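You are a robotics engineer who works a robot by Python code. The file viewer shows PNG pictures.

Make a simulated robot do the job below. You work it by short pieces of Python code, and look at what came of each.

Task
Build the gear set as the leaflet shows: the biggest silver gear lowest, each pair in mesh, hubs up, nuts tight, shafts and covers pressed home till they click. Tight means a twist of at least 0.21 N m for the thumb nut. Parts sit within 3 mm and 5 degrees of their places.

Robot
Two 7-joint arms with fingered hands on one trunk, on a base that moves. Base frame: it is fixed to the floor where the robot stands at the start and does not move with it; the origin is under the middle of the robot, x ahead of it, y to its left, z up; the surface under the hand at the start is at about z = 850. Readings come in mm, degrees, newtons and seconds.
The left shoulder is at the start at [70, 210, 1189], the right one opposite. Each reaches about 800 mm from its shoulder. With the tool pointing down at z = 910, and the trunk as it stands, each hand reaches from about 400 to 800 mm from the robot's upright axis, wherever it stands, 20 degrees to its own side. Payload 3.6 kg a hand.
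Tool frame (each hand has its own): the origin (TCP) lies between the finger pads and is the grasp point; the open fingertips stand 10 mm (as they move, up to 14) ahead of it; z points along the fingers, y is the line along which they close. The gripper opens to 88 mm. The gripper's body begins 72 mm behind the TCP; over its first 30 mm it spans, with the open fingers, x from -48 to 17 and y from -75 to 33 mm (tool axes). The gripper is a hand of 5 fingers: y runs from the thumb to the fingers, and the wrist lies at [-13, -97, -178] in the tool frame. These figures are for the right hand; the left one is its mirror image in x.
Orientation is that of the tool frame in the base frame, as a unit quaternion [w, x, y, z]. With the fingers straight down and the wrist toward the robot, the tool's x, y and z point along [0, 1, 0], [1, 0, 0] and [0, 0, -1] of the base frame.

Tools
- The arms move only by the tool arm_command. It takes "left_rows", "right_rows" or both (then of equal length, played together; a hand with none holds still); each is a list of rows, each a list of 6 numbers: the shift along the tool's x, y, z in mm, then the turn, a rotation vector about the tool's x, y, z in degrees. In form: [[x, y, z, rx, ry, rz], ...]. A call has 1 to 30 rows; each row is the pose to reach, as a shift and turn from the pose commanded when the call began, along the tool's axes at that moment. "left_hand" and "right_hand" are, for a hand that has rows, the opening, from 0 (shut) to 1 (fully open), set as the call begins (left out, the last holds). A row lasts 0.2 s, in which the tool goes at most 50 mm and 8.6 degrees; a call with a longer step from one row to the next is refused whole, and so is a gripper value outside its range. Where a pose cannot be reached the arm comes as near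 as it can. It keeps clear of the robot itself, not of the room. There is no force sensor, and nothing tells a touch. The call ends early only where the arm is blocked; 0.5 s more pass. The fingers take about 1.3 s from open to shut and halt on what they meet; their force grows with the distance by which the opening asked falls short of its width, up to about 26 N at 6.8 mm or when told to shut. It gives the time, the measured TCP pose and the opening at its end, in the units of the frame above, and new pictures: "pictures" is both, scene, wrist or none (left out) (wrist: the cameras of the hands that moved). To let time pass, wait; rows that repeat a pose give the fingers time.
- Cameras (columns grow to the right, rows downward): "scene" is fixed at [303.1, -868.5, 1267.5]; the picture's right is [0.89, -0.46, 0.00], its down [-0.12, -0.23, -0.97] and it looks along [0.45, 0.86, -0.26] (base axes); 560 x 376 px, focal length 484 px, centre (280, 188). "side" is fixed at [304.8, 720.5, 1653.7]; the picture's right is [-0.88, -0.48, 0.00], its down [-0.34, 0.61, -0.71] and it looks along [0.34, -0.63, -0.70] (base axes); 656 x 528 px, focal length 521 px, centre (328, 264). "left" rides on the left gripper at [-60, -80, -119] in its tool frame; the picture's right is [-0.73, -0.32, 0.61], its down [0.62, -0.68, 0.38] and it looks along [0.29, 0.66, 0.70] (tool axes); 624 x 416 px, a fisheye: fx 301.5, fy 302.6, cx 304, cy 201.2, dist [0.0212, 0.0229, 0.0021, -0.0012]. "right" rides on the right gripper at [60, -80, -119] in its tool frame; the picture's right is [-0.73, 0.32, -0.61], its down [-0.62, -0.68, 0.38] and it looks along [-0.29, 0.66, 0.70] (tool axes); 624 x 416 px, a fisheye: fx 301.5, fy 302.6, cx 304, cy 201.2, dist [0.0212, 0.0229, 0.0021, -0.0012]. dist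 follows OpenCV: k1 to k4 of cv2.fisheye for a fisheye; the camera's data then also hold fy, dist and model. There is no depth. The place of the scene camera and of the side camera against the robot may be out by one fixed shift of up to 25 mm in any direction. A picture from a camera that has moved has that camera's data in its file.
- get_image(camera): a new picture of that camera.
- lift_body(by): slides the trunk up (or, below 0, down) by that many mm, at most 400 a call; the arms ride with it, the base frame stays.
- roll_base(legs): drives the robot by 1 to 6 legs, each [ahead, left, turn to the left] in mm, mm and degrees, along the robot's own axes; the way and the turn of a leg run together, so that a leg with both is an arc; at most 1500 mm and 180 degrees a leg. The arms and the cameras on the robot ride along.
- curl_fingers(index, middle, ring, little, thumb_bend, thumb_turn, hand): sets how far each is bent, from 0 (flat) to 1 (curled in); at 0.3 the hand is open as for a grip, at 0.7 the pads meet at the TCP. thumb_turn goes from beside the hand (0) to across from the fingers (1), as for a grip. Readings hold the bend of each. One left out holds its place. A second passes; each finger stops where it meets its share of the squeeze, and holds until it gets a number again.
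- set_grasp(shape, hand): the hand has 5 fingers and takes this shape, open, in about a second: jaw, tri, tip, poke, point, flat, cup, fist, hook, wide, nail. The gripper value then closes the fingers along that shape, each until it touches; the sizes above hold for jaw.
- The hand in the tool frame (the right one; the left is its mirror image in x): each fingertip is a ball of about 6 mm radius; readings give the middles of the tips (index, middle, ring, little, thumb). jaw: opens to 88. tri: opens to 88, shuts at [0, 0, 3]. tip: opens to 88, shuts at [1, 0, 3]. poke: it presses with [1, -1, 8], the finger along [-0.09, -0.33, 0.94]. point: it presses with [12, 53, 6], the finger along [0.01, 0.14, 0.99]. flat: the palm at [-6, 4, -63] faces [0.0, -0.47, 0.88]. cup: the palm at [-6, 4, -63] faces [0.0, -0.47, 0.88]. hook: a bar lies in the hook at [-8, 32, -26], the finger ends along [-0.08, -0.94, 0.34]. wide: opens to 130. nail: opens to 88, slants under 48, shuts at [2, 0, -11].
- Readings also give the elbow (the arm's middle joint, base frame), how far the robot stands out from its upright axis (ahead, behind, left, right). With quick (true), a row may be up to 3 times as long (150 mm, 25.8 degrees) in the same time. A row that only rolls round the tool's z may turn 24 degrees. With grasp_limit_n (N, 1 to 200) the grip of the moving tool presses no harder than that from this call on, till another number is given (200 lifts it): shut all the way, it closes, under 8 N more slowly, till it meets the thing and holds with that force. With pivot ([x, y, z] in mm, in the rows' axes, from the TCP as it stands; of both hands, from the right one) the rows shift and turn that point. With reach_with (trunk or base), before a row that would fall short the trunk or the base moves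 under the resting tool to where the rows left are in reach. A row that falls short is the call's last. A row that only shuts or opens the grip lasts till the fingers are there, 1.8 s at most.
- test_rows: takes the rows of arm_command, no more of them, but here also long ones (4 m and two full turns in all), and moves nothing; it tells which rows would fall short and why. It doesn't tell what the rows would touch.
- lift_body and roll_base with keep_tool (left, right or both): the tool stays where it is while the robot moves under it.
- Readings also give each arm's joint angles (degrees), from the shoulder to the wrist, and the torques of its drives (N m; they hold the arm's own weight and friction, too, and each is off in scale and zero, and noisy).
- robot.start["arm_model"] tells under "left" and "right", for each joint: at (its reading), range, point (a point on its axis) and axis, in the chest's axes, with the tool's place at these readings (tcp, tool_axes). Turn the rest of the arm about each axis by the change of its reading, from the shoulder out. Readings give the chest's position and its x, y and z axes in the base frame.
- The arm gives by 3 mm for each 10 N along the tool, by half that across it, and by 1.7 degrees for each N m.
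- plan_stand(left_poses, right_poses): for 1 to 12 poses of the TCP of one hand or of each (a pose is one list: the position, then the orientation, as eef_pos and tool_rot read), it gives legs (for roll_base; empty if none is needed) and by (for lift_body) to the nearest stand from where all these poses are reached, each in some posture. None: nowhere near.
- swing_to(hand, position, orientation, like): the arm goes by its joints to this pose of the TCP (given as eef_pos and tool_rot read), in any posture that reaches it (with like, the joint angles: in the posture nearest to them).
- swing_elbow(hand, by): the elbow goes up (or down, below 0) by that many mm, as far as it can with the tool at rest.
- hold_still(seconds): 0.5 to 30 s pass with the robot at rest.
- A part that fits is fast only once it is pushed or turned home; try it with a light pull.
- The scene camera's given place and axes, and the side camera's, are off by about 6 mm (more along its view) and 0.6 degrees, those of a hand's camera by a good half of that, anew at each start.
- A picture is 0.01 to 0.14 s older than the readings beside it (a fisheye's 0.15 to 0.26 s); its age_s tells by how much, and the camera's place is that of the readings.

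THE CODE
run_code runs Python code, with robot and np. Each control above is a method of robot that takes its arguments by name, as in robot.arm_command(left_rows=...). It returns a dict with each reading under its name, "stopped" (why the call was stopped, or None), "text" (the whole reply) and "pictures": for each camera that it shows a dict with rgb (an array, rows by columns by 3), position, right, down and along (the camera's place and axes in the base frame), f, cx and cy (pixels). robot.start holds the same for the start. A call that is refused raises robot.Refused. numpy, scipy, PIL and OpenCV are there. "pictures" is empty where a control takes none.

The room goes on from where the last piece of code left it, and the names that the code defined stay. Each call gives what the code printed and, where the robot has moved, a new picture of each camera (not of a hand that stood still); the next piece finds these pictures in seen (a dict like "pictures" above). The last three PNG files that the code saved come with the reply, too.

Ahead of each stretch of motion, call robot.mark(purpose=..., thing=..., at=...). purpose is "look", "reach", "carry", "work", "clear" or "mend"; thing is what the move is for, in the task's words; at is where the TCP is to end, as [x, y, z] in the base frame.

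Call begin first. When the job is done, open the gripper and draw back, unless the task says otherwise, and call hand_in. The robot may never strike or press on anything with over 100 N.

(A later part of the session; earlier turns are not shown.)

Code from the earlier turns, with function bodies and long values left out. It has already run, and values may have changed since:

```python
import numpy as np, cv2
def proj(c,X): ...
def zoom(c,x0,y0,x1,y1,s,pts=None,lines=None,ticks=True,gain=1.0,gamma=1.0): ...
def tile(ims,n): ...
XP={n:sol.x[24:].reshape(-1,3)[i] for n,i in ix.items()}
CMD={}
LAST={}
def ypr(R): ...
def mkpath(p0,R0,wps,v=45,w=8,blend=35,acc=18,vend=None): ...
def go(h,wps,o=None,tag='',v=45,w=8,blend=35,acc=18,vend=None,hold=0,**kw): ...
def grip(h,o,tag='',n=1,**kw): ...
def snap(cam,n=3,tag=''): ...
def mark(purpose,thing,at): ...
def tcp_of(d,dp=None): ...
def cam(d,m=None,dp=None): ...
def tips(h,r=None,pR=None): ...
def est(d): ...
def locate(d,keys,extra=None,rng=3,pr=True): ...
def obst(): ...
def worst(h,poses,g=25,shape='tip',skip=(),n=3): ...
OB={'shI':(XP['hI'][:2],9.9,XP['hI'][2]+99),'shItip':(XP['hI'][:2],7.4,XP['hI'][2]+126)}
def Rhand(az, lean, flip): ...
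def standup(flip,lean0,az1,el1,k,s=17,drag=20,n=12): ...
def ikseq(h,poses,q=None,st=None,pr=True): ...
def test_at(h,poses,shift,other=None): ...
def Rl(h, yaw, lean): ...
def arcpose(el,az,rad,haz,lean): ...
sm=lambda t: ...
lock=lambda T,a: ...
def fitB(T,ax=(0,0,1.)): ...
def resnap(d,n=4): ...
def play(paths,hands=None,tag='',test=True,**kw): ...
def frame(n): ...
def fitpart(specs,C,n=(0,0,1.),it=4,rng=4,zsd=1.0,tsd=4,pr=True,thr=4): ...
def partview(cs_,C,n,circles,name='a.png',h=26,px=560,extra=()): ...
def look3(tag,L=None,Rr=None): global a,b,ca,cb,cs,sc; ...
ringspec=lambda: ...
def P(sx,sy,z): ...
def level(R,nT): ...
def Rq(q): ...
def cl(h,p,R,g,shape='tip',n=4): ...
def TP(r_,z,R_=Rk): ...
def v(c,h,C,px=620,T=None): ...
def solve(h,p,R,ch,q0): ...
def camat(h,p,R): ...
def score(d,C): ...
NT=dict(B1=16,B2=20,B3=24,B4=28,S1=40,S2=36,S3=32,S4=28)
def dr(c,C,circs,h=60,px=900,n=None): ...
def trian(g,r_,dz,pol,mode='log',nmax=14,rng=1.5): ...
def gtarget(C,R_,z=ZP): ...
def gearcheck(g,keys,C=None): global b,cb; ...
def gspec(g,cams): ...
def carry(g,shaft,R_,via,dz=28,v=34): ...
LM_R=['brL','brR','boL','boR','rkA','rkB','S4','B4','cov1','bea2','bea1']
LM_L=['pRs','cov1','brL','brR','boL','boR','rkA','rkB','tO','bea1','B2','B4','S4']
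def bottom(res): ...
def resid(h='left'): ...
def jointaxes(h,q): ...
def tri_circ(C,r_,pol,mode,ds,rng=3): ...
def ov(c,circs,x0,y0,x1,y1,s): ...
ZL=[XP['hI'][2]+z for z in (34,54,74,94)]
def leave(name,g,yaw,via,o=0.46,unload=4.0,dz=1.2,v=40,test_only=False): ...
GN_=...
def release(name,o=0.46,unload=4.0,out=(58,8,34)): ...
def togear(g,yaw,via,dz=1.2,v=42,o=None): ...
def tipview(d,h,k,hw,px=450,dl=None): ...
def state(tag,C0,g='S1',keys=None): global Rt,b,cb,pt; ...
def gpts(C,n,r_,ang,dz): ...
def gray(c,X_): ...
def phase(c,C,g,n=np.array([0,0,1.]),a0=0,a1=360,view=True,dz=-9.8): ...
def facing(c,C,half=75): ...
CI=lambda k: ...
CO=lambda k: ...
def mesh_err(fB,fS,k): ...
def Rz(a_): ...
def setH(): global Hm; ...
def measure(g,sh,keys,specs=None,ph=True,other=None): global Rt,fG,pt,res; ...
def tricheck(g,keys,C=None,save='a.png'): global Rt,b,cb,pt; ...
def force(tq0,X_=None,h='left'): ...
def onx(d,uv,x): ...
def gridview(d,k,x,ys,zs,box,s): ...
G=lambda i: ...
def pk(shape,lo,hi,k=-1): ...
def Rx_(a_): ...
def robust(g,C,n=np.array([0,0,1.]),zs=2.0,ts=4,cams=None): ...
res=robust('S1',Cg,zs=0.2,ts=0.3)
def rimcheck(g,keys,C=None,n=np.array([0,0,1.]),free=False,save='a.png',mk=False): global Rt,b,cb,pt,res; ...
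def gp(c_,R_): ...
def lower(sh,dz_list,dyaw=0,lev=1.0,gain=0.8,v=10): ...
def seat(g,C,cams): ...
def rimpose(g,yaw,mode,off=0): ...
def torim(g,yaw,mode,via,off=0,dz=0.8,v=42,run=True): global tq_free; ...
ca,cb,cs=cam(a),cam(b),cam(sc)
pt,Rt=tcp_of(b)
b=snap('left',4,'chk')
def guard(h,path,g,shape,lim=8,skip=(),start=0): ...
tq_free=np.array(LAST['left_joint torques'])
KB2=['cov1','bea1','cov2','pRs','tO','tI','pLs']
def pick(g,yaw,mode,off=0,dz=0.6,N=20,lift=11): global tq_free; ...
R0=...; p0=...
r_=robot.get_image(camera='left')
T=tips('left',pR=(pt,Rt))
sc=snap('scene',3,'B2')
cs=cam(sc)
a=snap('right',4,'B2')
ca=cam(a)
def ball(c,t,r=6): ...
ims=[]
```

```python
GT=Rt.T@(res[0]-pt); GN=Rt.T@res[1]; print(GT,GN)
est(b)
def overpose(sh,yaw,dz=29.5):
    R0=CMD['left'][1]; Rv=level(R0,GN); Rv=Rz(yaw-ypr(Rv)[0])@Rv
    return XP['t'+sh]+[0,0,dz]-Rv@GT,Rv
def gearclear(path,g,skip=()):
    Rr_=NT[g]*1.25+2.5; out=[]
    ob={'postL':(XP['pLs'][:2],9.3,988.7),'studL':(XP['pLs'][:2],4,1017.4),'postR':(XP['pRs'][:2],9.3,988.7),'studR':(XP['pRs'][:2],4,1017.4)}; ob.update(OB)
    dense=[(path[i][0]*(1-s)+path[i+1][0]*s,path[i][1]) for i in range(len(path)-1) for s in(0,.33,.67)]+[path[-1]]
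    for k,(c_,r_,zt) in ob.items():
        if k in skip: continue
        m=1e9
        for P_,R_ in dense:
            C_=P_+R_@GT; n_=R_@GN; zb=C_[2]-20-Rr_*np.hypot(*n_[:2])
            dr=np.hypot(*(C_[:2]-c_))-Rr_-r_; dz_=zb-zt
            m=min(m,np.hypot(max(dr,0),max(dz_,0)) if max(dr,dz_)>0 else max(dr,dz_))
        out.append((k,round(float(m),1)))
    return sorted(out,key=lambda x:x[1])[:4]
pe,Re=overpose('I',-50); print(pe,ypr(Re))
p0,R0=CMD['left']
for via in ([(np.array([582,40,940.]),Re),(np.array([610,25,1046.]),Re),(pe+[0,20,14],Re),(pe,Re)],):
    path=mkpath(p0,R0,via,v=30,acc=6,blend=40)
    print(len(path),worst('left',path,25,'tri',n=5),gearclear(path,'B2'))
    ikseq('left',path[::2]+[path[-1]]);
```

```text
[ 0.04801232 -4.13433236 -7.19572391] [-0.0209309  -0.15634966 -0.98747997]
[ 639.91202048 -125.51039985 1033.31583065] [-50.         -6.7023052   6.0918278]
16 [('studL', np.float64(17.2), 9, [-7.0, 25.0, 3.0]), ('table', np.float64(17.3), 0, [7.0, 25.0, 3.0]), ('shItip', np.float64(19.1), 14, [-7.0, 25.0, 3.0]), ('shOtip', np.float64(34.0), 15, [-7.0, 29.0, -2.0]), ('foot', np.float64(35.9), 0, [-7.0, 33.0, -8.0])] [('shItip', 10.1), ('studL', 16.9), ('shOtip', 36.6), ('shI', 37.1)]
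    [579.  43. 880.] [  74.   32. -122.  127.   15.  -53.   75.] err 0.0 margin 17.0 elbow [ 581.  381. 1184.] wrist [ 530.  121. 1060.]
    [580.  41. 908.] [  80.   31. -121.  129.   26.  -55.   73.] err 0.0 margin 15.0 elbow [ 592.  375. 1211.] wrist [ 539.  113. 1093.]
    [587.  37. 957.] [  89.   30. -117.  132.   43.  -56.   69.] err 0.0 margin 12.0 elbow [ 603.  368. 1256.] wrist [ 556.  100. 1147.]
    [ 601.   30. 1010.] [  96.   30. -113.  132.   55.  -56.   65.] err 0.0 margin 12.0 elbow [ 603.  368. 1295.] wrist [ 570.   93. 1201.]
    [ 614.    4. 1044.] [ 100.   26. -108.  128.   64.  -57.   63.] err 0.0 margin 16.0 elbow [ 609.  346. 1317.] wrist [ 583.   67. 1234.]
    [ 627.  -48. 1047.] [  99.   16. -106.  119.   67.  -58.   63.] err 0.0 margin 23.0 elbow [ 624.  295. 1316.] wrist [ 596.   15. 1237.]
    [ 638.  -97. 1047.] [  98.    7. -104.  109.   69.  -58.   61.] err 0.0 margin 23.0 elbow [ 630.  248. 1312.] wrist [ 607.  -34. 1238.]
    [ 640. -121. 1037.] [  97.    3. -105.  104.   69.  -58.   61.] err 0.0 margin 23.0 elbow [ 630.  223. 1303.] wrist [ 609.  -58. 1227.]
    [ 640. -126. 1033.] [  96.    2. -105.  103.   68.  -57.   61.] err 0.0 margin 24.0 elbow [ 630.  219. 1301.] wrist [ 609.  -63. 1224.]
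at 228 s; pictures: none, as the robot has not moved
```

```python
guard('left',path,25,'tri',10)
XP['B2_0']=XP.pop('B2'); LM_L=[k for k in LM_L if k!='B2']
mark('carry',GN_['B2'],pe)
play({'left':path},None,'carry B2')
print(LAST['left_fingertips'])
KI=['pRs','cov1','brL','brR','boL','boR','tO','bea1','S4']
measure('B2','I',KI,ph=False)
```

```text
clear [('studL', np.float64(17.2), 9, [-7.0, 25.0, 3.0]), ('table', np.float64(17.3), 0, [7.0, 25.0, 3.0]), ('shItip', np.float64(19.1), 14, [-7.0, 25.0, 3.0]), ('shOtip', np.float64(34.0), 15, [-7.0, 29.0, -2.0])]
left t=232.1 pos [ 639.1 -126.  1032.6] ypr [-49.95  -6.81   6.29] gap 32.7 | meas-cmd [-0.8 -0.5 -0.7] rot [0.2  0.1  0.04]
   q [97.5, 1.8, -105.8, 104.4, 68.2, -56.7, 62.6] tq [11.88, -0.32, 6.74, -0.24, -0.41, 0.25, 0.08] stopped None
   meas-true [ 10.1 -45.9 114.9]
[[-8.6, 22.7, 2.8], [8.6, 23.2, 2.7], [20.7, -4.7, -55.0], [31.7, -5.3, -59.0], [0.4, -26.8, 3.3]]
locate right ['brL', 'brR', 'boL', 'boR', 'rkA', 'rkB', 'S4', 'B4', 'cov1', 'bea2', 'bea1'] dp [-0.12 -0.09  0.55  0.02  0.12  0.06] max res px 0.35 tcp [ 738.36 -408.76 1110.06] [55.03 -0.13  0.17]
locate left ['pRs', 'cov1', 'brR', 'boL', 'boR', 'tO', 'S4'] dp [ 0.47  1.98  2.34  0.04 -0.12  0.09] max res px 0.37 tcp [ 639.53 -123.97 1034.76] [-49.86  -6.61   6.31]
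part [ 639.14 -121.47 1039.38] tilt [3.13 1.77] inliers [36, 23, 27, 24] bias [ 0.46  0.04 -0.05 -0.06]
top [ 0.97  1.65 27.81] bottom [-0.12  1.03  7.85] tilt [3.13 1.77] in tool [ 1.24 -2.87 -4.24] gap 32.7 resid [-0.8 -0.5 -0.7]
at 232 s; pictures: scene, left, side, a.png
```

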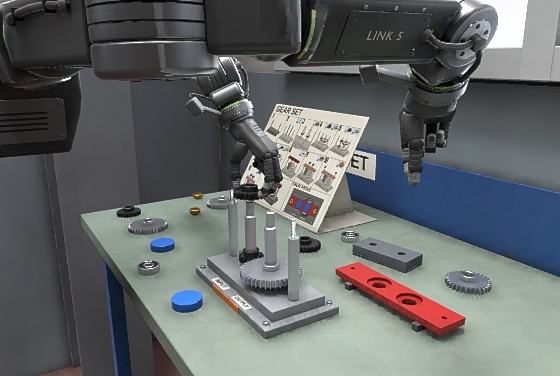

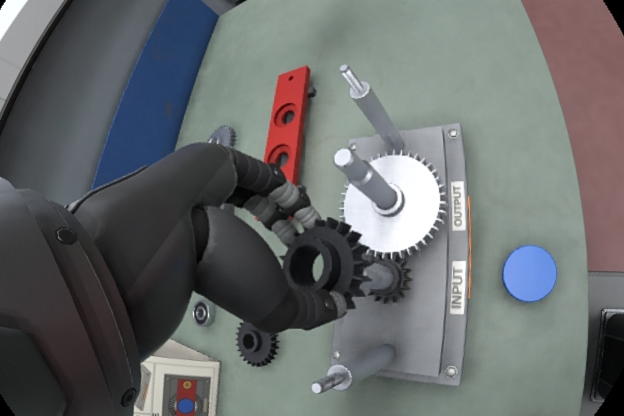

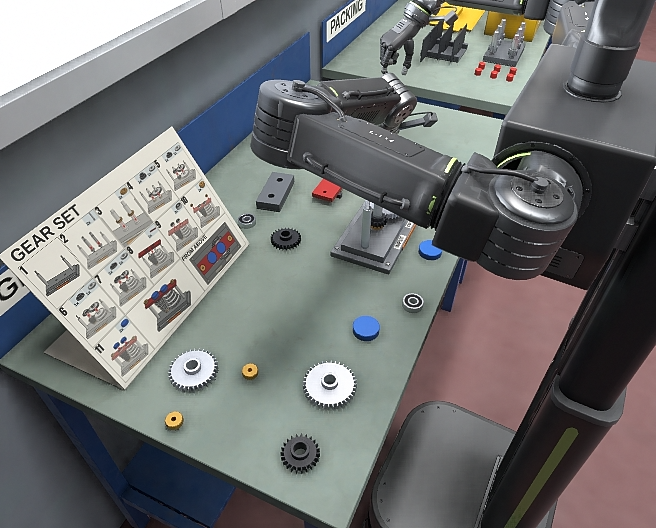

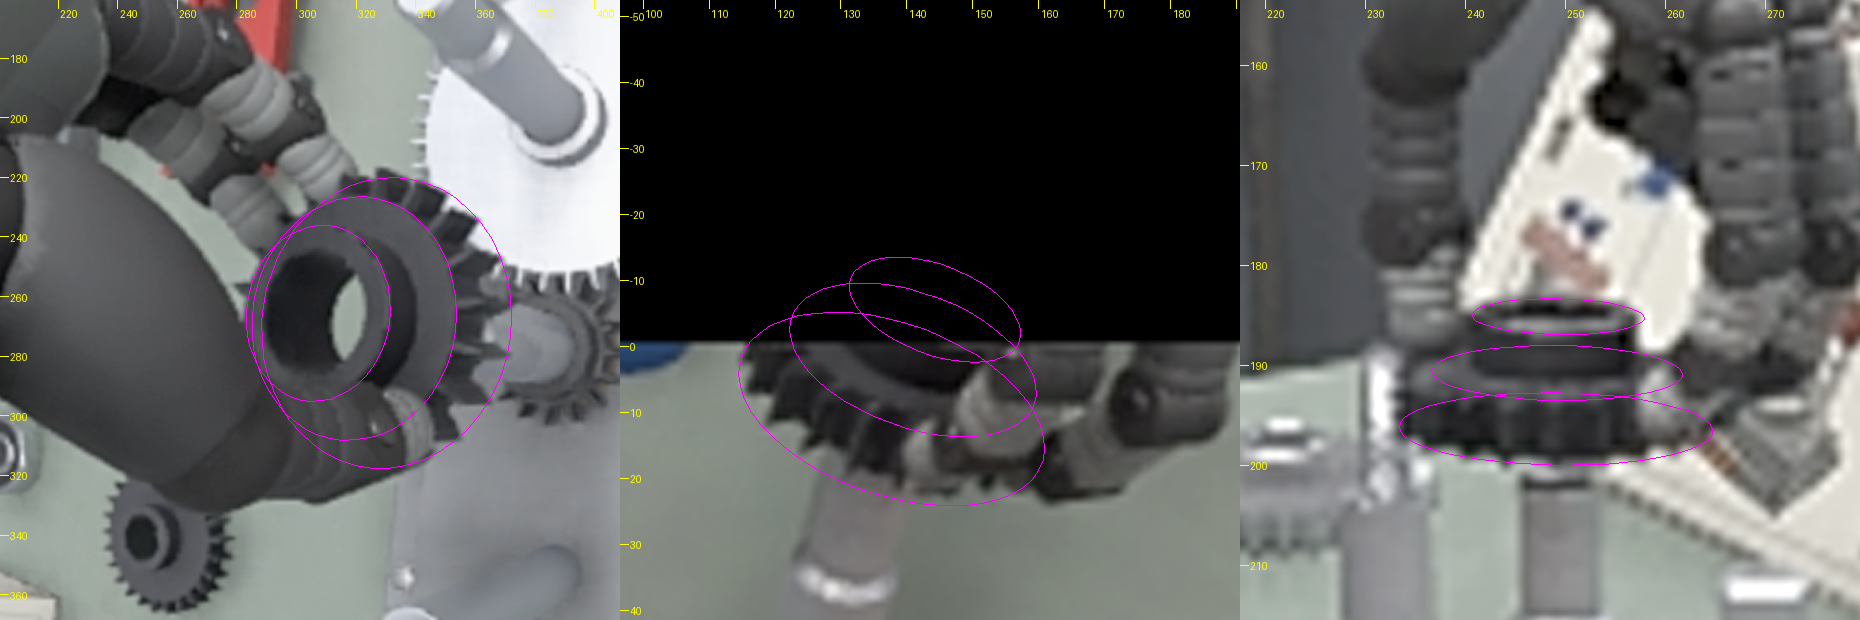

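```python
GT2=Rt.T@(res[0]-pt); GN2=Rt.T@res[1]
GT=0.35*GT+0.65*GT2; GN=0.4*GN+0.6*GN2; GN/=np.linalg.norm(GN)
res=(pt+Rt@GT,Rt@GN); print((res[0]-XP['tI']).round(2),np.degrees(res[1][:2]).round(1))
tq_free=np.array(LAST['left_joint torques'])
mark('carry',GN_['B2'],XP['tI']+[0,0,-38])
lower('I',[-3],gain=0.9)
print('force',force(tq_free))
def spec_on(g):
    rr=NT[g]*1.25-3.125
    return lambda:[(cb,10.35,0,1,'log',1),(cb,14.6,0,-1,'log',0),(cb,rr,-9.8,-1,'log',0)]
measure('B2','I',KI,specs=spec_on('B2'),ph=False)
def borezoom(sh,C,n,h=34,name='b.png',gm=.55):
    u=proj(cb,C); ls=[proj(cb,gpts(C,n,10.35,np.arange(0,361,6),0)),proj(cb,gpts(XP['t'+sh],np.array([0,0,1.]),6.0,np.arange(0,361,6),0))]
    i1=zoom(cb,int(u[0])-h,int(u[1])-h,int(u[0])+h,int(u[1])+h,350/h,lines=ls,gamma=gm,ticks=False)
    i2=zoom(cb,int(u[0])-h,int(u[1])-h,int(u[0])+h,int(u[1])+h,350/h,gamma=gm,ticks=False)
    tile([i1,i2],2).save(name)
borezoom('I',*res)
```

```text
[ 0.49  1.6  28.91] [1.8 1. ]
left t=233.5 pos [ 640.1 -128.1 1001.8] ypr [-49.56  -4.71   7.18] gap 32.6 | meas-cmd [ 0.5 -1.2  0.4] rot [-0.1  -0.08  0.09]
   q [94.5, -0.4, -108.9, 103.2, 62.0, -56.7, 65.6] tq [11.96, -0.61, 6.69, 0.08, -0.46, 0.1, 0.07] stopped None
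   meas-true [ 12.8 -48.1 116. ]
force [ 0.1 -0.6 -0.3]
locate right ['brL', 'brR', 'boL', 'boR', 'rkA', 'rkB', 'S4', 'B4', 'cov1', 'bea2', 'bea1'] dp [-0.14 -0.12  0.62  0.02  0.13  0.06] max res px 0.37 tcp [ 738.38 -408.69 1110.13] [55.04 -0.14  0.18]
locate left ['pRs', 'cov1', 'brR', 'boL', 'boR', 'tO', 'S4'] dp [-0.25  1.2   1.41  0.05 -0.03  0.04] max res px 0.57 tcp [ 639.49 -126.91 1003.13] [-49.49  -4.62   7.33]
part [ 639.1  -124.57 1007.37] tilt [-0.31  1.75] inliers [24, 23, 32] bias [-0.55  0.01 -0.03]
top [ 0.94 -1.46 -4.2 ] bottom [  1.04  -2.07 -24.19] tilt [-0.31  1.75] in tool [ 1.31 -2.64 -3.86] gap 32.6 resid [ 0.5 -1.2  0.4]
at 233 s; pictures: scene, left, side, a.png, b.png
```

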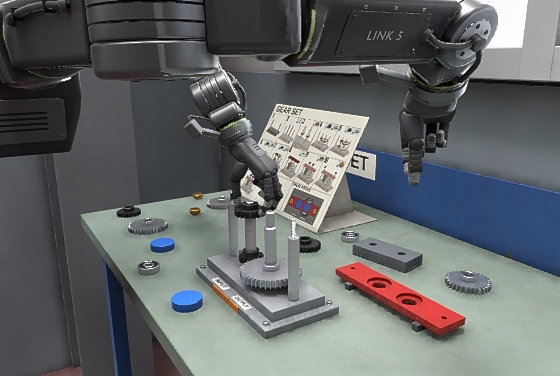

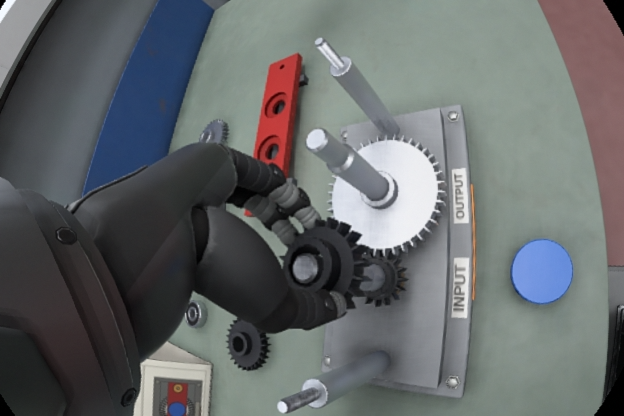

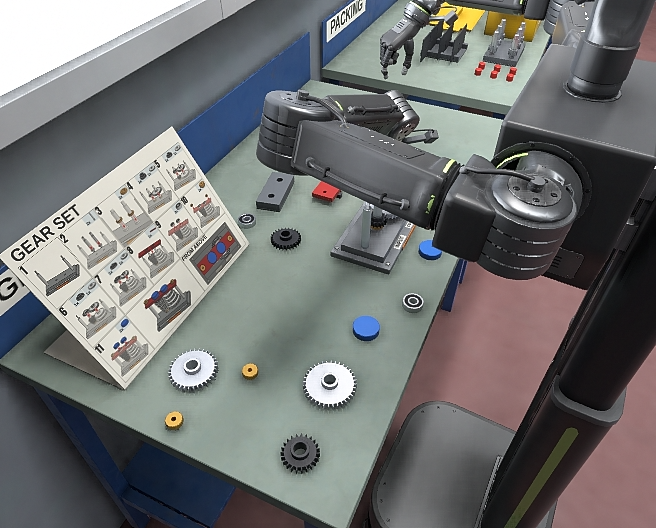

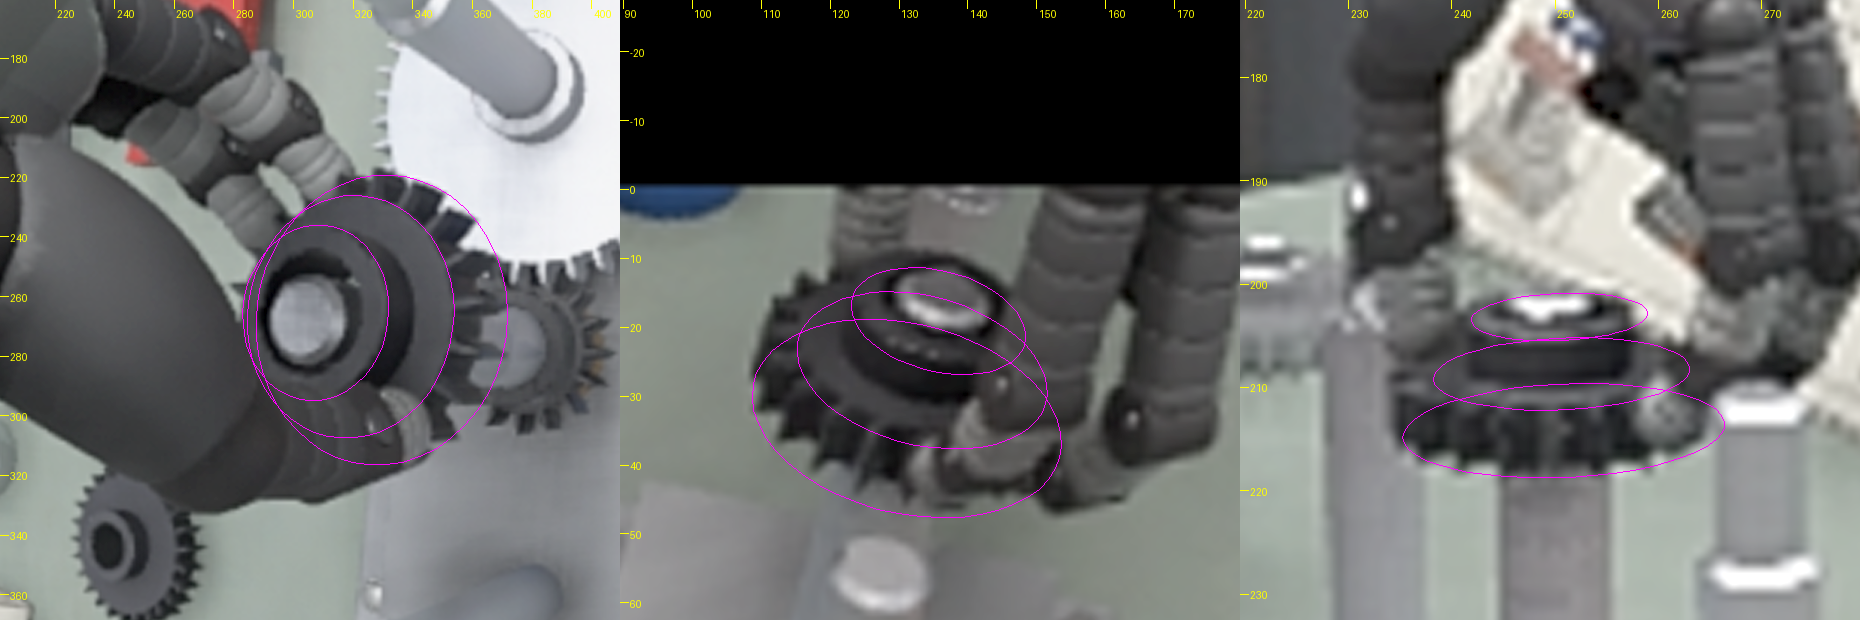

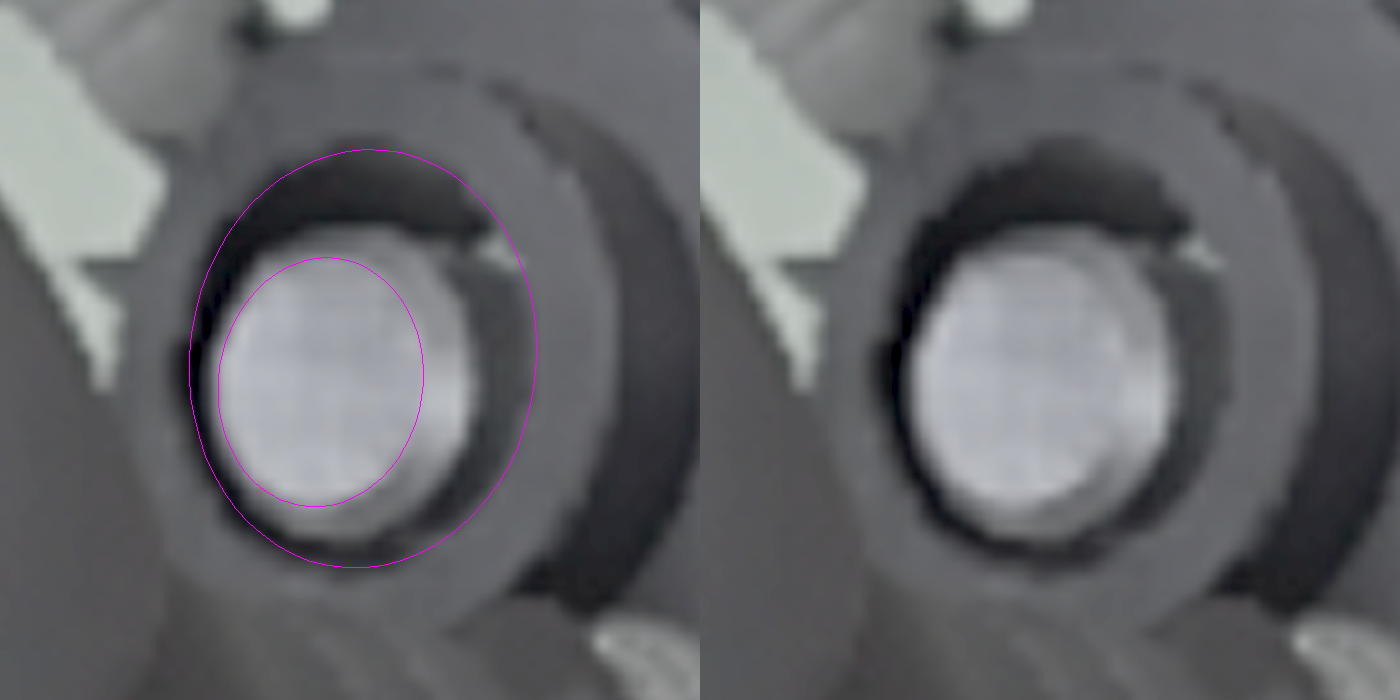

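```python
res=(res[0]+[-0.7,0.15,0.9],res[1]); GT=Rt.T@(res[0]-pt); GN=Rt.T@(res[1]*0.5+0.5*(Rt@GN)); GN/=np.linalg.norm(GN)
lower('I',[-6,-37],gain=1.0,v=9)
print('force',force(tq_free),'resid',resid().round(1),LAST['left_fingertips'])
measure('B2','I',KI,specs=lambda:[(cb,14.6,0,-1,'log',0),(cb,NT['B2']*1.25-3.125,-9.8,-1,'log',0),(ca,NT['B2']*1.25-3.125,-9.8,-1,'log',1)],ph=False)
print(cl('left',pt,Rt,25,'tri',5),cl('left',pt,Rt,36,'tri',5))
```

```text
left t=235.1 pos [ 639.3 -126.8  968.2] ypr [-49.51  -4.43   7.77] gap 32.6 | meas-cmd [-0.  -1.4  0.5] rot [-0.42 -0.42  0.04]
   q [88.6, -0.5, -109.7, 101.2, 56.5, -57.7, 65.2] tq [11.0, -1.33, 6.77, 1.33, -0.17, 0.36, 0.06] stopped None
   meas-true [ 13.7 -49.9 116. ]
force [ 2.3 -0.2 -0.2] resid [-0.  -1.4  0.5] [[-8.6, 22.7, 2.8], [7.6, 24.1, 3.5], [20.7, -4.7, -55.0], [31.7, -5.3, -59.0], [0.5, -27.1, 3.1]]
locate right ['brL', 'brR', 'boL', 'boR', 'rkA', 'rkB', 'S4', 'B4', 'cov1', 'bea2', 'bea1'] dp [-0.14 -0.12  0.66  0.03  0.12  0.05] max res px 0.38 tcp [ 738.54 -408.64 1110.12] [55.02 -0.13  0.19]
locate left ['pRs', 'cov1', 'brR', 'boL', 'boR', 'tO'] dp [ 0.15  0.64  1.73  0.02 -0.    0.04] max res px 0.17 tcp [ 639.16 -125.93  969.86] [-49.45  -4.39   7.82]
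part [ 639.05 -123.77  973.89] tilt [-0.85  0.68] inliers [26, 30, 8] bias [ 0.05 -0.33 -0.05]
top [  0.88  -0.66 -37.67] bottom [  1.18  -0.9  -57.67] tilt [-0.85  0.68] in tool [ 1.42 -2.31 -3.69] gap 32.6 resid [-0.  -1.4  0.5]
[('shI', 6.2, [-0.0, -25.0, 3.0]), ('shItip', 6.9, [21.0, -1.0, -43.0]), ('shO', 18.7, [-8.0, 36.0, -28.0]), ('shOtip', 19.7, [-8.0, 30.0, -45.0]), ('postL', 34.8, [-0.0, -33.0, -16.0])] [('shItip', 6.9, [21.0, -1.0, -43.0]), ('shI', 12.4, [21.0, 4.0, -29.0]), ('shO', 16.5, [-7.0, 42.0, -23.0]), ('shOtip', 18.3, [-8.0, 38.0, -36.0]), ('postL', 29.9, [-0.0, -44.0, -16.0])]
at 235 s; pictures: scene, left, side, a.png
```

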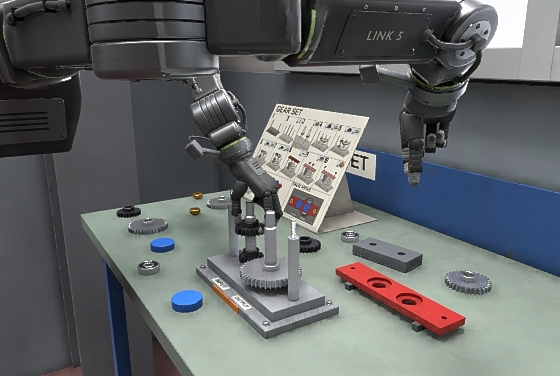

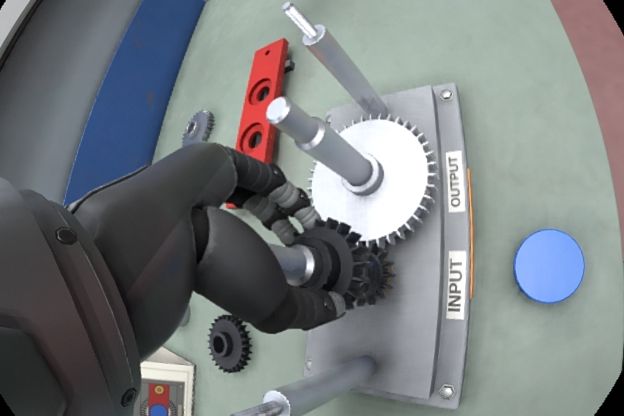

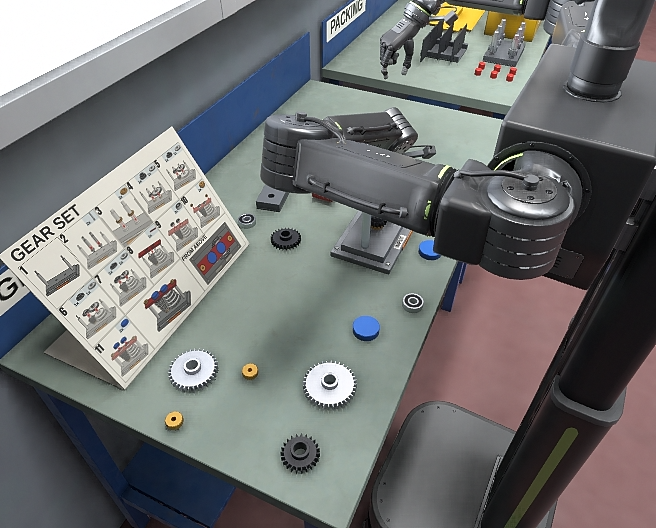

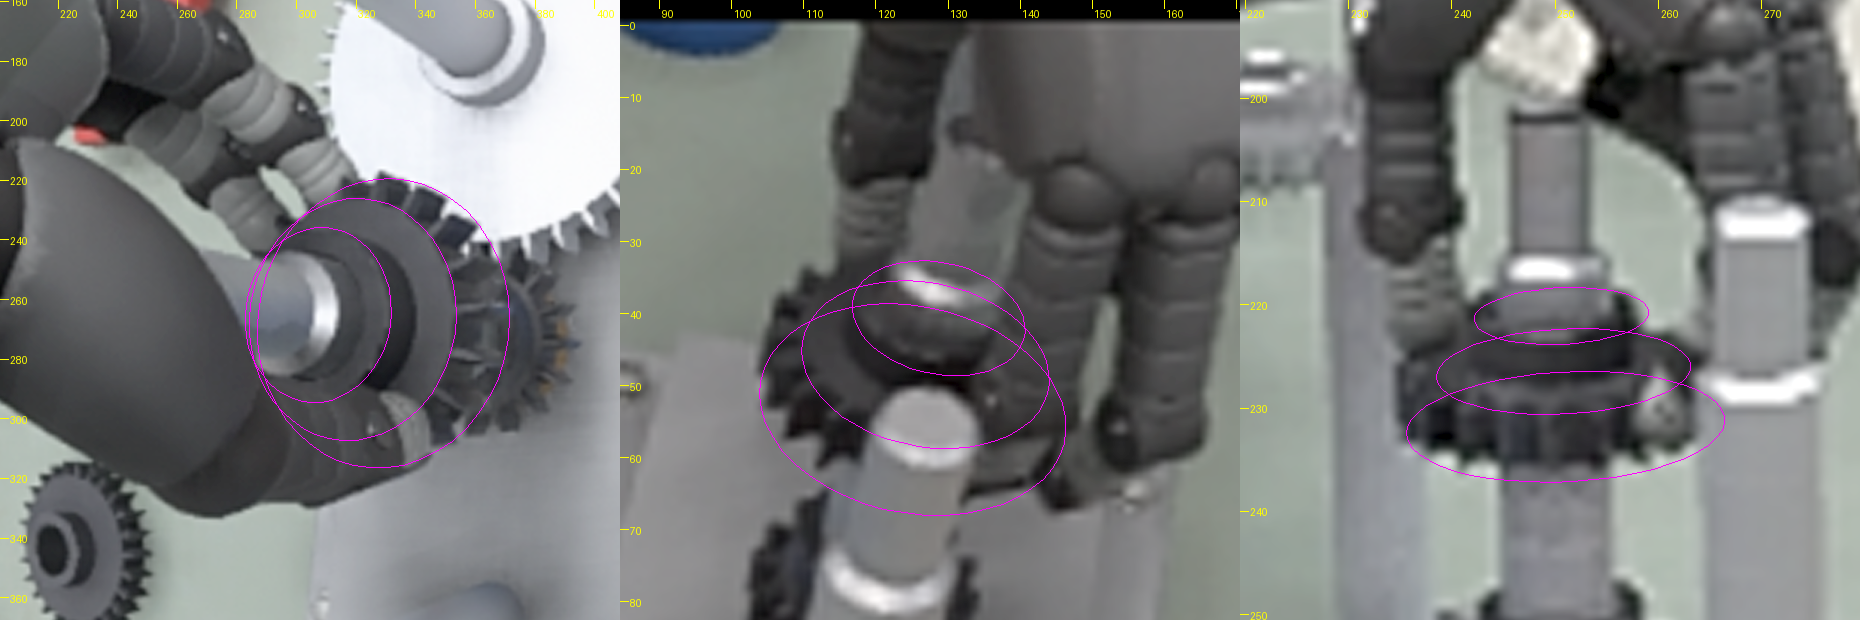

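```python
p0,R0=CMD['left']
go('left',[(p0+[-0.3,0.4,-9],R0)],None,'down',v=9,acc=5)
print('force',force(tq_free),'resid',resid().round(1))
mark('clear',GN_['B2'],p0+[0,0,75])
grip('left',0.66,'release')
print(LAST['left_finger_gap'])
```

```text
left t=235.9 pos [ 638.6 -126.2  960.1] ypr [-49.51  -4.43   7.77] gap 32.6 | meas-cmd [-0.4 -1.2  1.4] rot [-0.42 -0.42  0.04]
   q [87.5, -0.6, -110.4, 100.7, 55.3, -57.2, 65.4] tq [10.92, -0.95, 6.01, 1.53, -0.08, 0.15, 0.1] stopped None
   meas-true [ 13.7 -50.1 116.8]
force [ 2.4 -1.5  0.2] resid [-0.4 -1.2  1.4]
left t=237.0 pos [ 638.3 -125.8  958.7] ypr [-49.51  -4.43   7.77] gap 59.3 | meas-cmd [-0.7 -0.8  0. ] rot [-0.42 -0.42  0.04]
   q [87.3, -0.6, -110.5, 100.6, 55.2, -57.1, 65.4] tq [11.79, -1.08, 6.22, 1.1, -0.35, 0.03, 0.05] stopped None
59.3
at 237 s; pictures: scene, left, side
```

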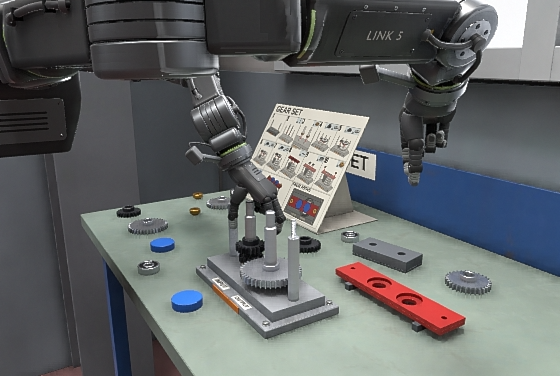

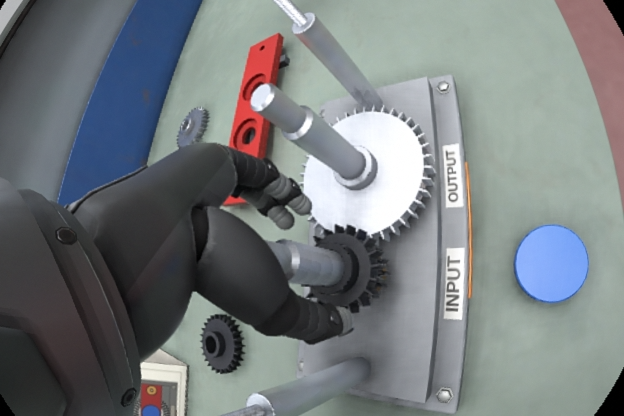

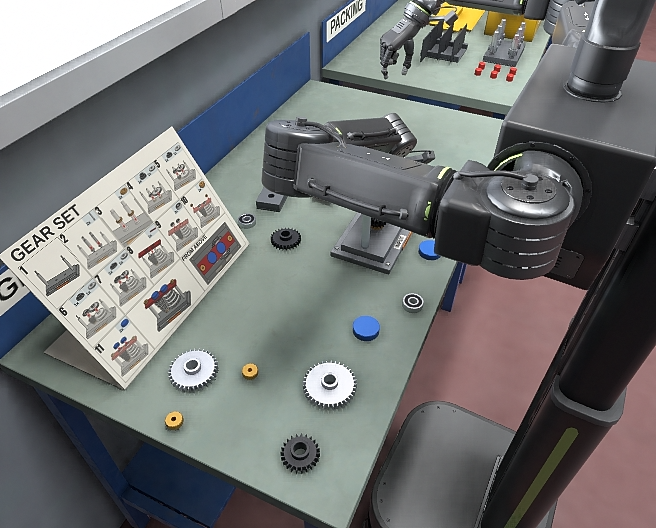

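```python
look3('B2seat',L=KI); pt,Rt=tcp_of(b)
print(ZL, CI(1))
r_=seat('B2',CI(1),[cb,ca])
fB2,im=phase(cb,np.r_[XP['hI'][:2],r_[0][2]],'B2',**facing(cb,CI(1),85))
fB2b,im2=phase(ca,np.r_[XP['hI'][:2],r_[0][2]],'B2',**facing(ca,CI(1),85))
tile([im,im2],2).save('b.png')
partview([cb,ca,cs],np.r_[XP['hI'][:2],r_[0][2]],np.array([0,0,1.]),[(15,0),(21.9,-9.8),(27.5,-20),(15,-20)],'a.png',h=50,px=620)
```

```text
locate right ['brL', 'brR', 'boL', 'boR', 'rkA', 'rkB', 'S4', 'B4', 'cov1', 'bea2', 'bea1'] dp [-0.15 -0.21  0.63  0.02  0.13  0.05] max res px 0.37 tcp [ 738.32 -408.78 1110.13] [55.03 -0.14  0.17]
locate left ['pRs', 'cov1', 'brR', 'boL', 'boR', 'tO'] dp [ 0.18  0.76  0.15  0.02 -0.04  0.03] max res px 0.44 tcp [ 638.89 -124.99  958.74] [-49.53  -4.39   7.78]
[np.float64(918.3565768257282), np.float64(938.3565768257282), np.float64(958.3565768257282), np.float64(978.3565768257282)] [ 638.10552293 -123.12029555  938.35657683]
part [ 637.56 -123.38  942.99] tilt [-1.92 -1.  ] inliers [35, 31, 26] bias [-0.25 -0.15  0.01]
B2 off seat [-0.54 -0.26  4.63]
B2 phase 11.1 pitch 18.0 score 1.39
B2 phase 11.4 pitch 18.0 score 0.14
at 237 s; pictures: b.png, a.png
```

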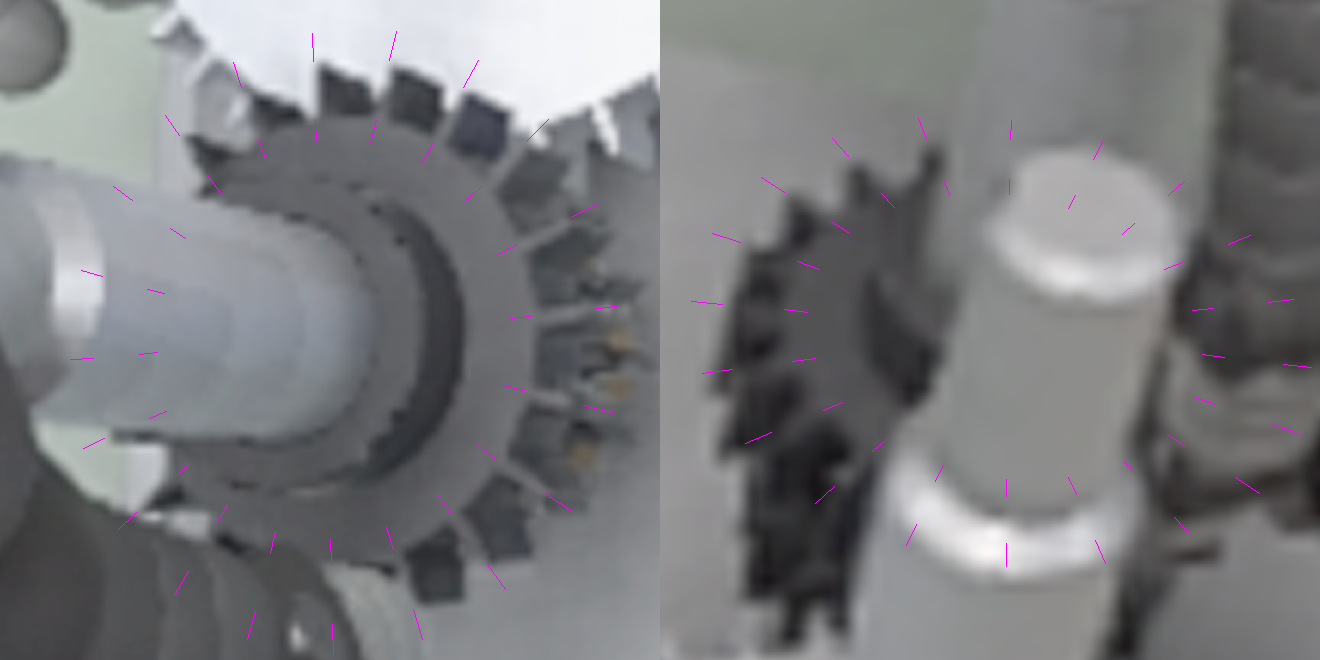

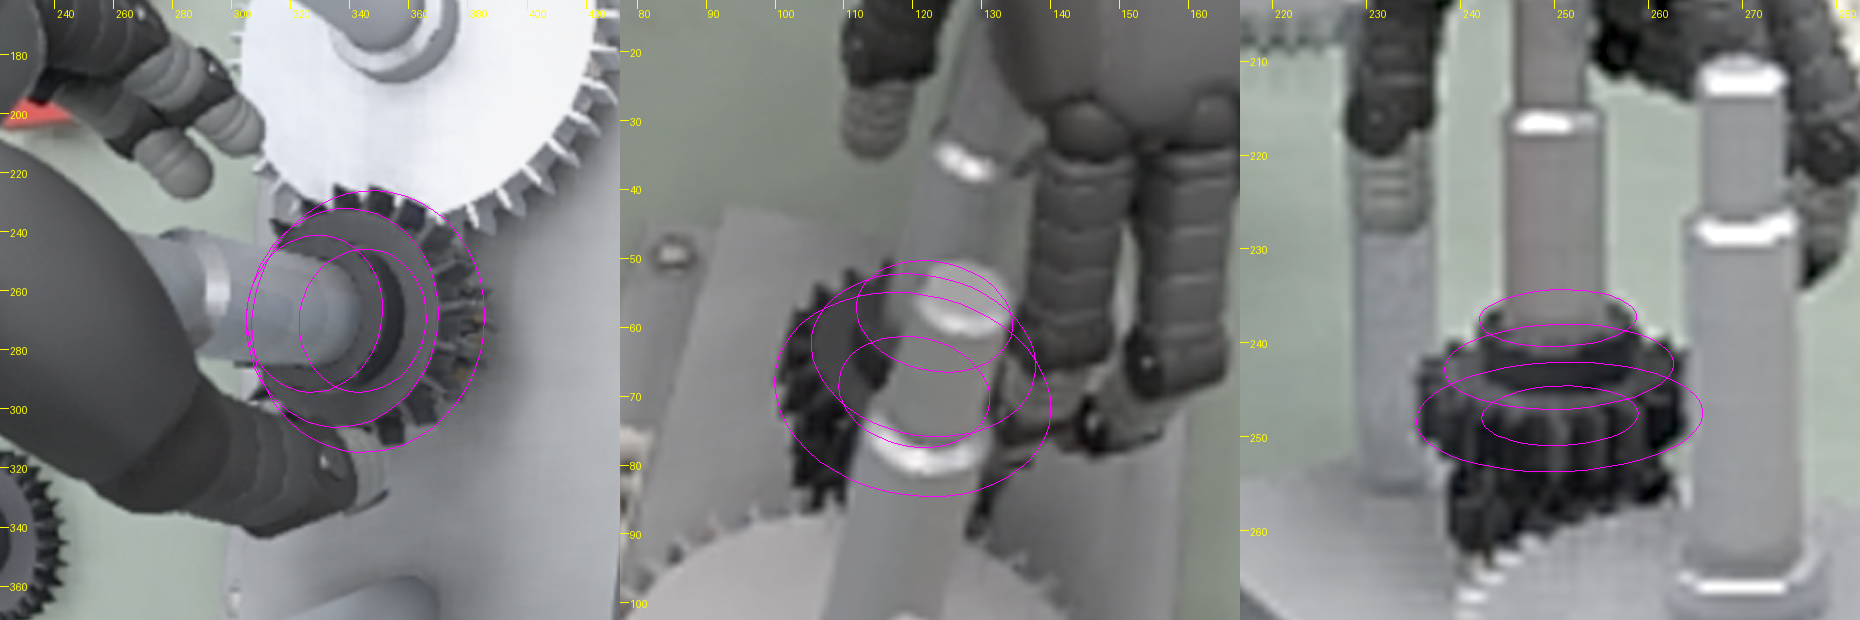

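```python
def zscan(c,Cxy,r,z0,pol=-1,a0=0,a1=360,rng=8,w=0.7):
    an=np.arange(a0,a1,2.); zs=z0+np.arange(-rng,rng+.01,.25); out=[]
    for z in zs:
        C=np.r_[Cxy,z]; n=np.array([0,0,1.])
        gi=np.log(gray(c,gpts(C,n,r-w,an,0))+5); go_=np.log(gray(c,gpts(C,n,r+w,an,0))+5)
        out.append(np.mean(np.clip(pol*(go_-gi),-.4,.4)))
    i=int(np.argmax(out)); return round(float(zs[i]-884.35),2),round(float(out[i]),3)
for nm,c in(('L',cb),('R',ca),('S',cs)):
    fO=facing(c,CO(0),50); fI=facing(c,CI(1),50)
    print(nm,'S1 disc top',zscan(c,XP['hO'][:2],46.9,884.35+27,**fO),'S1 hub top',zscan(c,XP['hO'][:2],14.8,884.35+37,**fO,rng=6),'B2 disc top',zscan(c,XP['hI'][:2],21.9,884.35+47,**fI,rng=6),'B2 hub',zscan(c,XP['hI'][:2],14.8,884.35+57,**fI,rng=6))
r1=seat('S1',CO(0),[cb,ca])
sc=snap('scene',6,'B2seat'); cs=cam(sc)
n0=np.array([0,0,1.])
ls=[proj(cs,gpts(np.r_[XP['hO'][:2],884.35+38],n0,r,np.arange(0,361,6),dz)) for r,dz in((15,0),(46.9,-9.8),(52.5,-20))]
ls+=[proj(cs,gpts(np.r_[XP['hI'][:2],884.35+38],n0,r,np.arange(150,330,6),dz)) for r,dz in((15,0),(22.5,-9.8),(22.5,-20))]
tile([zoom(cs,228,228,310,296,11,lines=ls,gamma=.5,ticks=False),zoom(cs,228,228,310,296,11,gamma=.5,ticks=False)],2).save('a.png')
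```

```text
L S1 disc top (26.25, 0.32) S1 hub top (36.0, 0.379) B2 disc top (48.5, 0.331) B2 hub (58.0, 0.392)
R S1 disc top (26.75, 0.253) S1 hub top (36.25, 0.103) B2 disc top (41.0, 0.162) B2 hub (57.5, 0.117)
S S1 disc top (26.25, 0.107) S1 hub top (35.0, 0.228) B2 disc top (48.25, 0.146) B2 hub (57.25, 0.21)
part [ 642.81 -192.67  920.33] tilt [ 0.05 -0.05] inliers [53, 59, 31] bias [ 0.35  0.13 -0.07]
S1 off seat [0.14 0.31 1.97]
at 237 s; pictures: a.png
```

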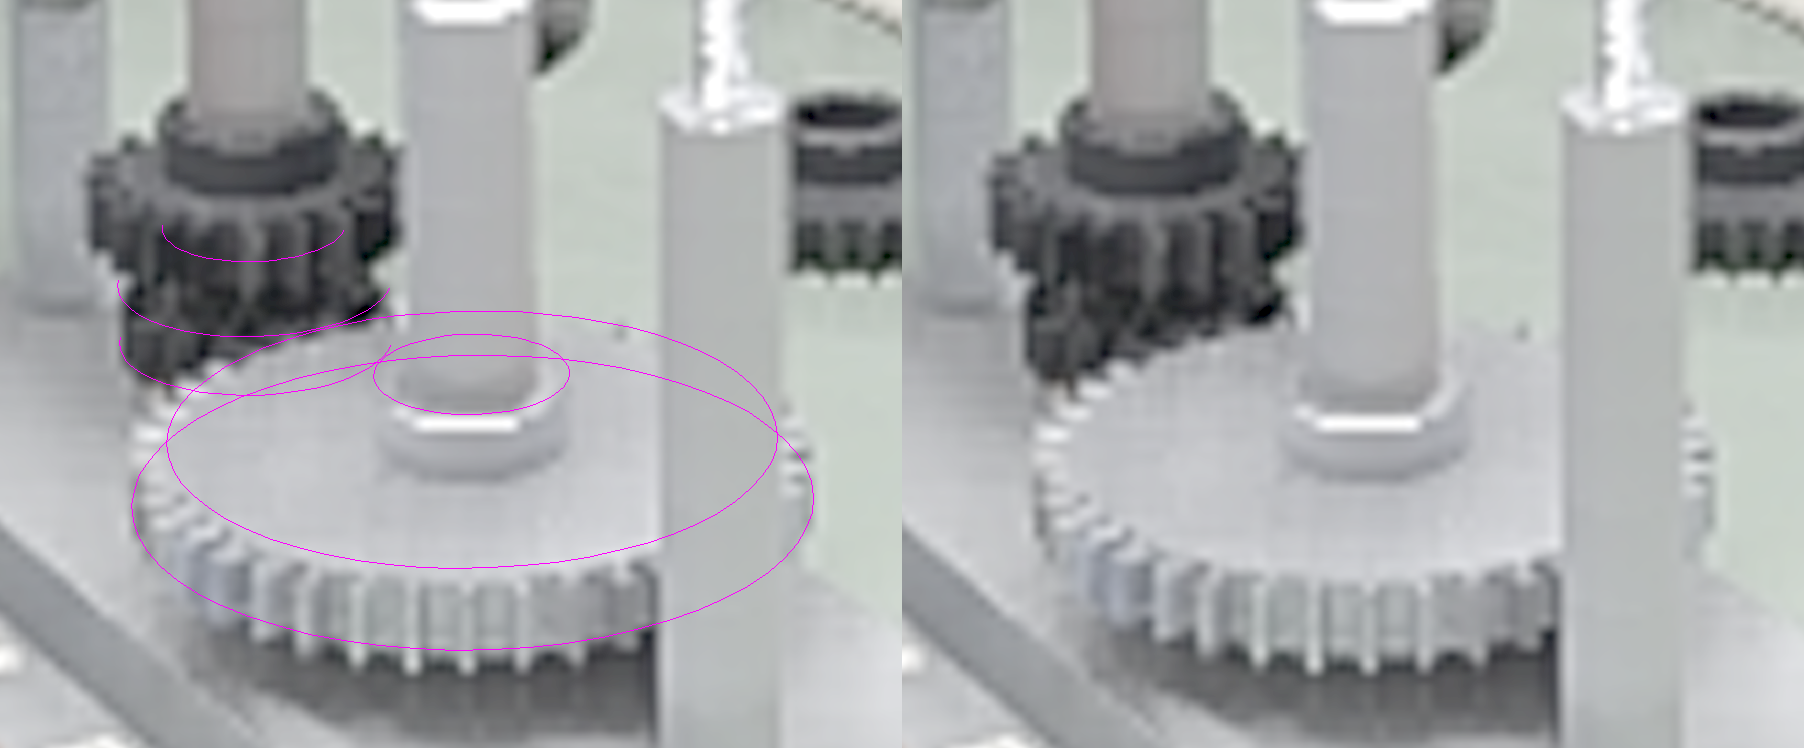

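```python
ZL[:]=[884.35+36+22*k for k in range(4)]; print(CI(1),CO(1))
OB['B1']=(XP['hI'][:2],22.5,884.35+26.3); OB['S1']=(XP['hO'][:2],52.5,884.35+26.3); OB['B2']=(XP['hI'][:2],27.5,884.35+48.3)
est(b)
def plan_to(g,yaw,mode,via,off=0,dz=0.8,v=42,pre=16):
    p,Rg,o=rimpose(g,yaw,mode,off); p=p+[0,0,dz]; p0,R0=CMD['left']
    path=mkpath(p0,R0,via(Rg)+[(p+[0,0,55],Rg),(p+[0,0,pre],Rg)],v=v,acc=9,blend=30)
    return path,p,Rg,o
p0,R0=CMD['left']
for yaw in(-50,-35,-20):
    path,p,Rg,o=plan_to('S2',yaw,'H',lambda Rg:[(p0+[0,0,85],R0),(np.array([625,-10,1052.]),R0),(np.array([575,190,985.]),Rg)])
    print(yaw,len(path),p.round(1),o,worst('left',path,o*44+6,'tri',n=6))
    ikseq('left',path[3::3]+[(p,Rg)]);
```

```text
[ 638.10552293 -123.12029555  942.35      ] [ 642.67322164 -192.9820329   942.35      ]
-50 18 [546.3 270.4 868.7] 0.9545454545454546 [('shItip', np.float64(7.0), 0, [21.0, -1.0, -43.0]), ('shI', np.float64(10.4), 0, [21.0, 4.0, -29.0]), ('table', np.float64(15.2), 17, [-7.0, 48.0, 3.0]), ('shO', np.float64(15.6), 0, [-8.0, 48.0, -28.0]), ('shOtip', np.float64(17.6), 0, [-8.0, 40.0, -39.0]), ('studL', np.float64(17.8), 6, [-7.0, 48.0, 3.0])]
    [ 638. -118. 1036.] [  95.    3. -103.  105.   66.  -62.   61.] err 0.0 margin 19.0 elbow [ 630.  220. 1298.] wrist [ 601.  -62. 1228.]
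    [ 624.   -9. 1049.] [  99.   23. -105.  125.   64.  -61.   61.] err 0.0 margin 19.0 elbow [ 614.  328. 1313.] wrist [ 587.   46. 1240.]
    [ 598.  100. 1015.] [  97.   46. -114.  140.   55.  -56.   54.] err 0.0 margin 4.0 elbow [ 554.  437. 1292.] wrist [ 563.  157. 1207.]
    [569. 206. 973.] [  94.   72. -125.  143.   51.  -47.   32.] err 1.3 margin 1.0 elbow [ 440.  519. 1269.] wrist [ 538.  265. 1164.]
    [546. 270. 910.] [  88.   84. -132.  137.   45.  -35.   19.] err 0.0 margin 7.0 elbow [ 377.  537. 1255.] wrist [ 514.  329. 1101.]
    [546. 270. 869.] [  79.   78. -131.  130.   34.  -30.   29.] err 0.0 margin 14.0 elbow [ 403.  530. 1242.] wrist [ 513.  329. 1060.]
-35 18 [547.5 271.6 868.7] 0.9545454545454546 [('shItip', np.float64(7.0), 0, [21.0, -1.0, -43.0]), ('shI', np.float64(10.4), 0, [21.0, 4.0, -29.0]), ('table', np.float64(15.2), 17, [-7.0, 48.0, 3.0]), ('shO', np.float64(15.6), 0, [-8.0, 48.0, -28.0]), ('shOtip', np.float64(17.6), 0, [-8.0, 40.0, -39.0]), ('studL', np.float64(17.8), 6, [-7.0, 48.0, 3.0])]
    [ 638. -118. 1036.] [  95.    3. -103.  105.   66.  -62.   61.] err 0.0 margin 19.0 elbow [ 630.  220. 1298.] wrist [ 601.  -62. 1228.]
    [ 624.   -9. 1049.] [  99.   23. -105.  125.   64.  -61.   61.] err 0.0 margin 19.0 elbow [ 614.  329. 1313.] wrist [ 587.   46. 1240.]
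    [ 597.  100. 1015.] [  95.   45. -113.  141.   51.  -62.   64.] err 0.0 margin 3.0 elbow [ 558.  433. 1287.] wrist [ 555.  152. 1206.]
    [570. 206. 973.] [  92.   71. -123.  143.   46.  -52.   51.] err 10.9 margin 1.0 elbow [ 448.  516. 1266.] wrist [ 538.  258. 1162.]
    [548. 271. 910.] [  84.   84. -130.  139.   30.  -40.   44.] err 0.0 margin 5.0 elbow [ 376.  537. 1252.] wrist [ 501.  320. 1101.]
    [547. 272. 869.] [  76.   78. -130.  133.   19.  -36.   54.] err 0.0 margin 11.0 elbow [ 402.  530. 1238.] wrist [ 501.  320. 1060.]
-20 18 [548.3 273.1 868.7] 0.9545454545454546 [('shItip', np.float64(7.0), 0, [21.0, -1.0, -43.0]), ('shI', np.float64(10.4), 0, [21.0, 4.0, -29.0]), ('table', np.float64(15.2), 17, [-7.0, 48.0, 3.0]), ('shO', np.float64(15.6), 0, [-8.0, 48.0, -28.0]), ('shOtip', np.float64(17.6), 0, [-8.0, 40.0, -39.0]), ('studL', np.float64(17.8), 6, [-7.0, 48.0, 3.0])]
    [ 638. -118. 1037.] [  95.    3. -103.  105.   66.  -62.   61.] err 0.0 margin 19.0 elbow [ 630.  221. 1298.] wrist [ 601.  -62. 1228.]
    [ 624.   -9. 1049.] [  99.   23. -105.  125.   64.  -61.   61.] err 0.0 margin 19.0 elbow [ 614.  329. 1313.] wrist [ 586.   47. 1240.]
    [ 597.  101. 1015.] [  94.   44. -112.  142.   49.  -67.   74.] err 0.0 margin 2.0 elbow [ 562.  428. 1283.] wrist [ 547.  146. 1206.]
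    [570. 207. 972.] [  90.   68. -121.  143.   42.  -59.   69.] err 18.8 margin 1.0 elbow [ 463.  509. 1262.] wrist [ 538.  245. 1160.]
    [548. 273. 910.] [  81.   82. -129.  141.   21.  -48.   66.] err 0.0 margin 3.0 elbow [ 382.  536. 1249.] wrist [ 491.  307. 1101.]
    [548. 273. 869.] [  74.   77. -130.  135.   11.  -45.   74.] err 0.0 margin 9.0 elbow [ 407.  528. 1234.] wrist [ 491.  308. 1060.]
at 237 s; pictures: none, as the robot has not moved
```

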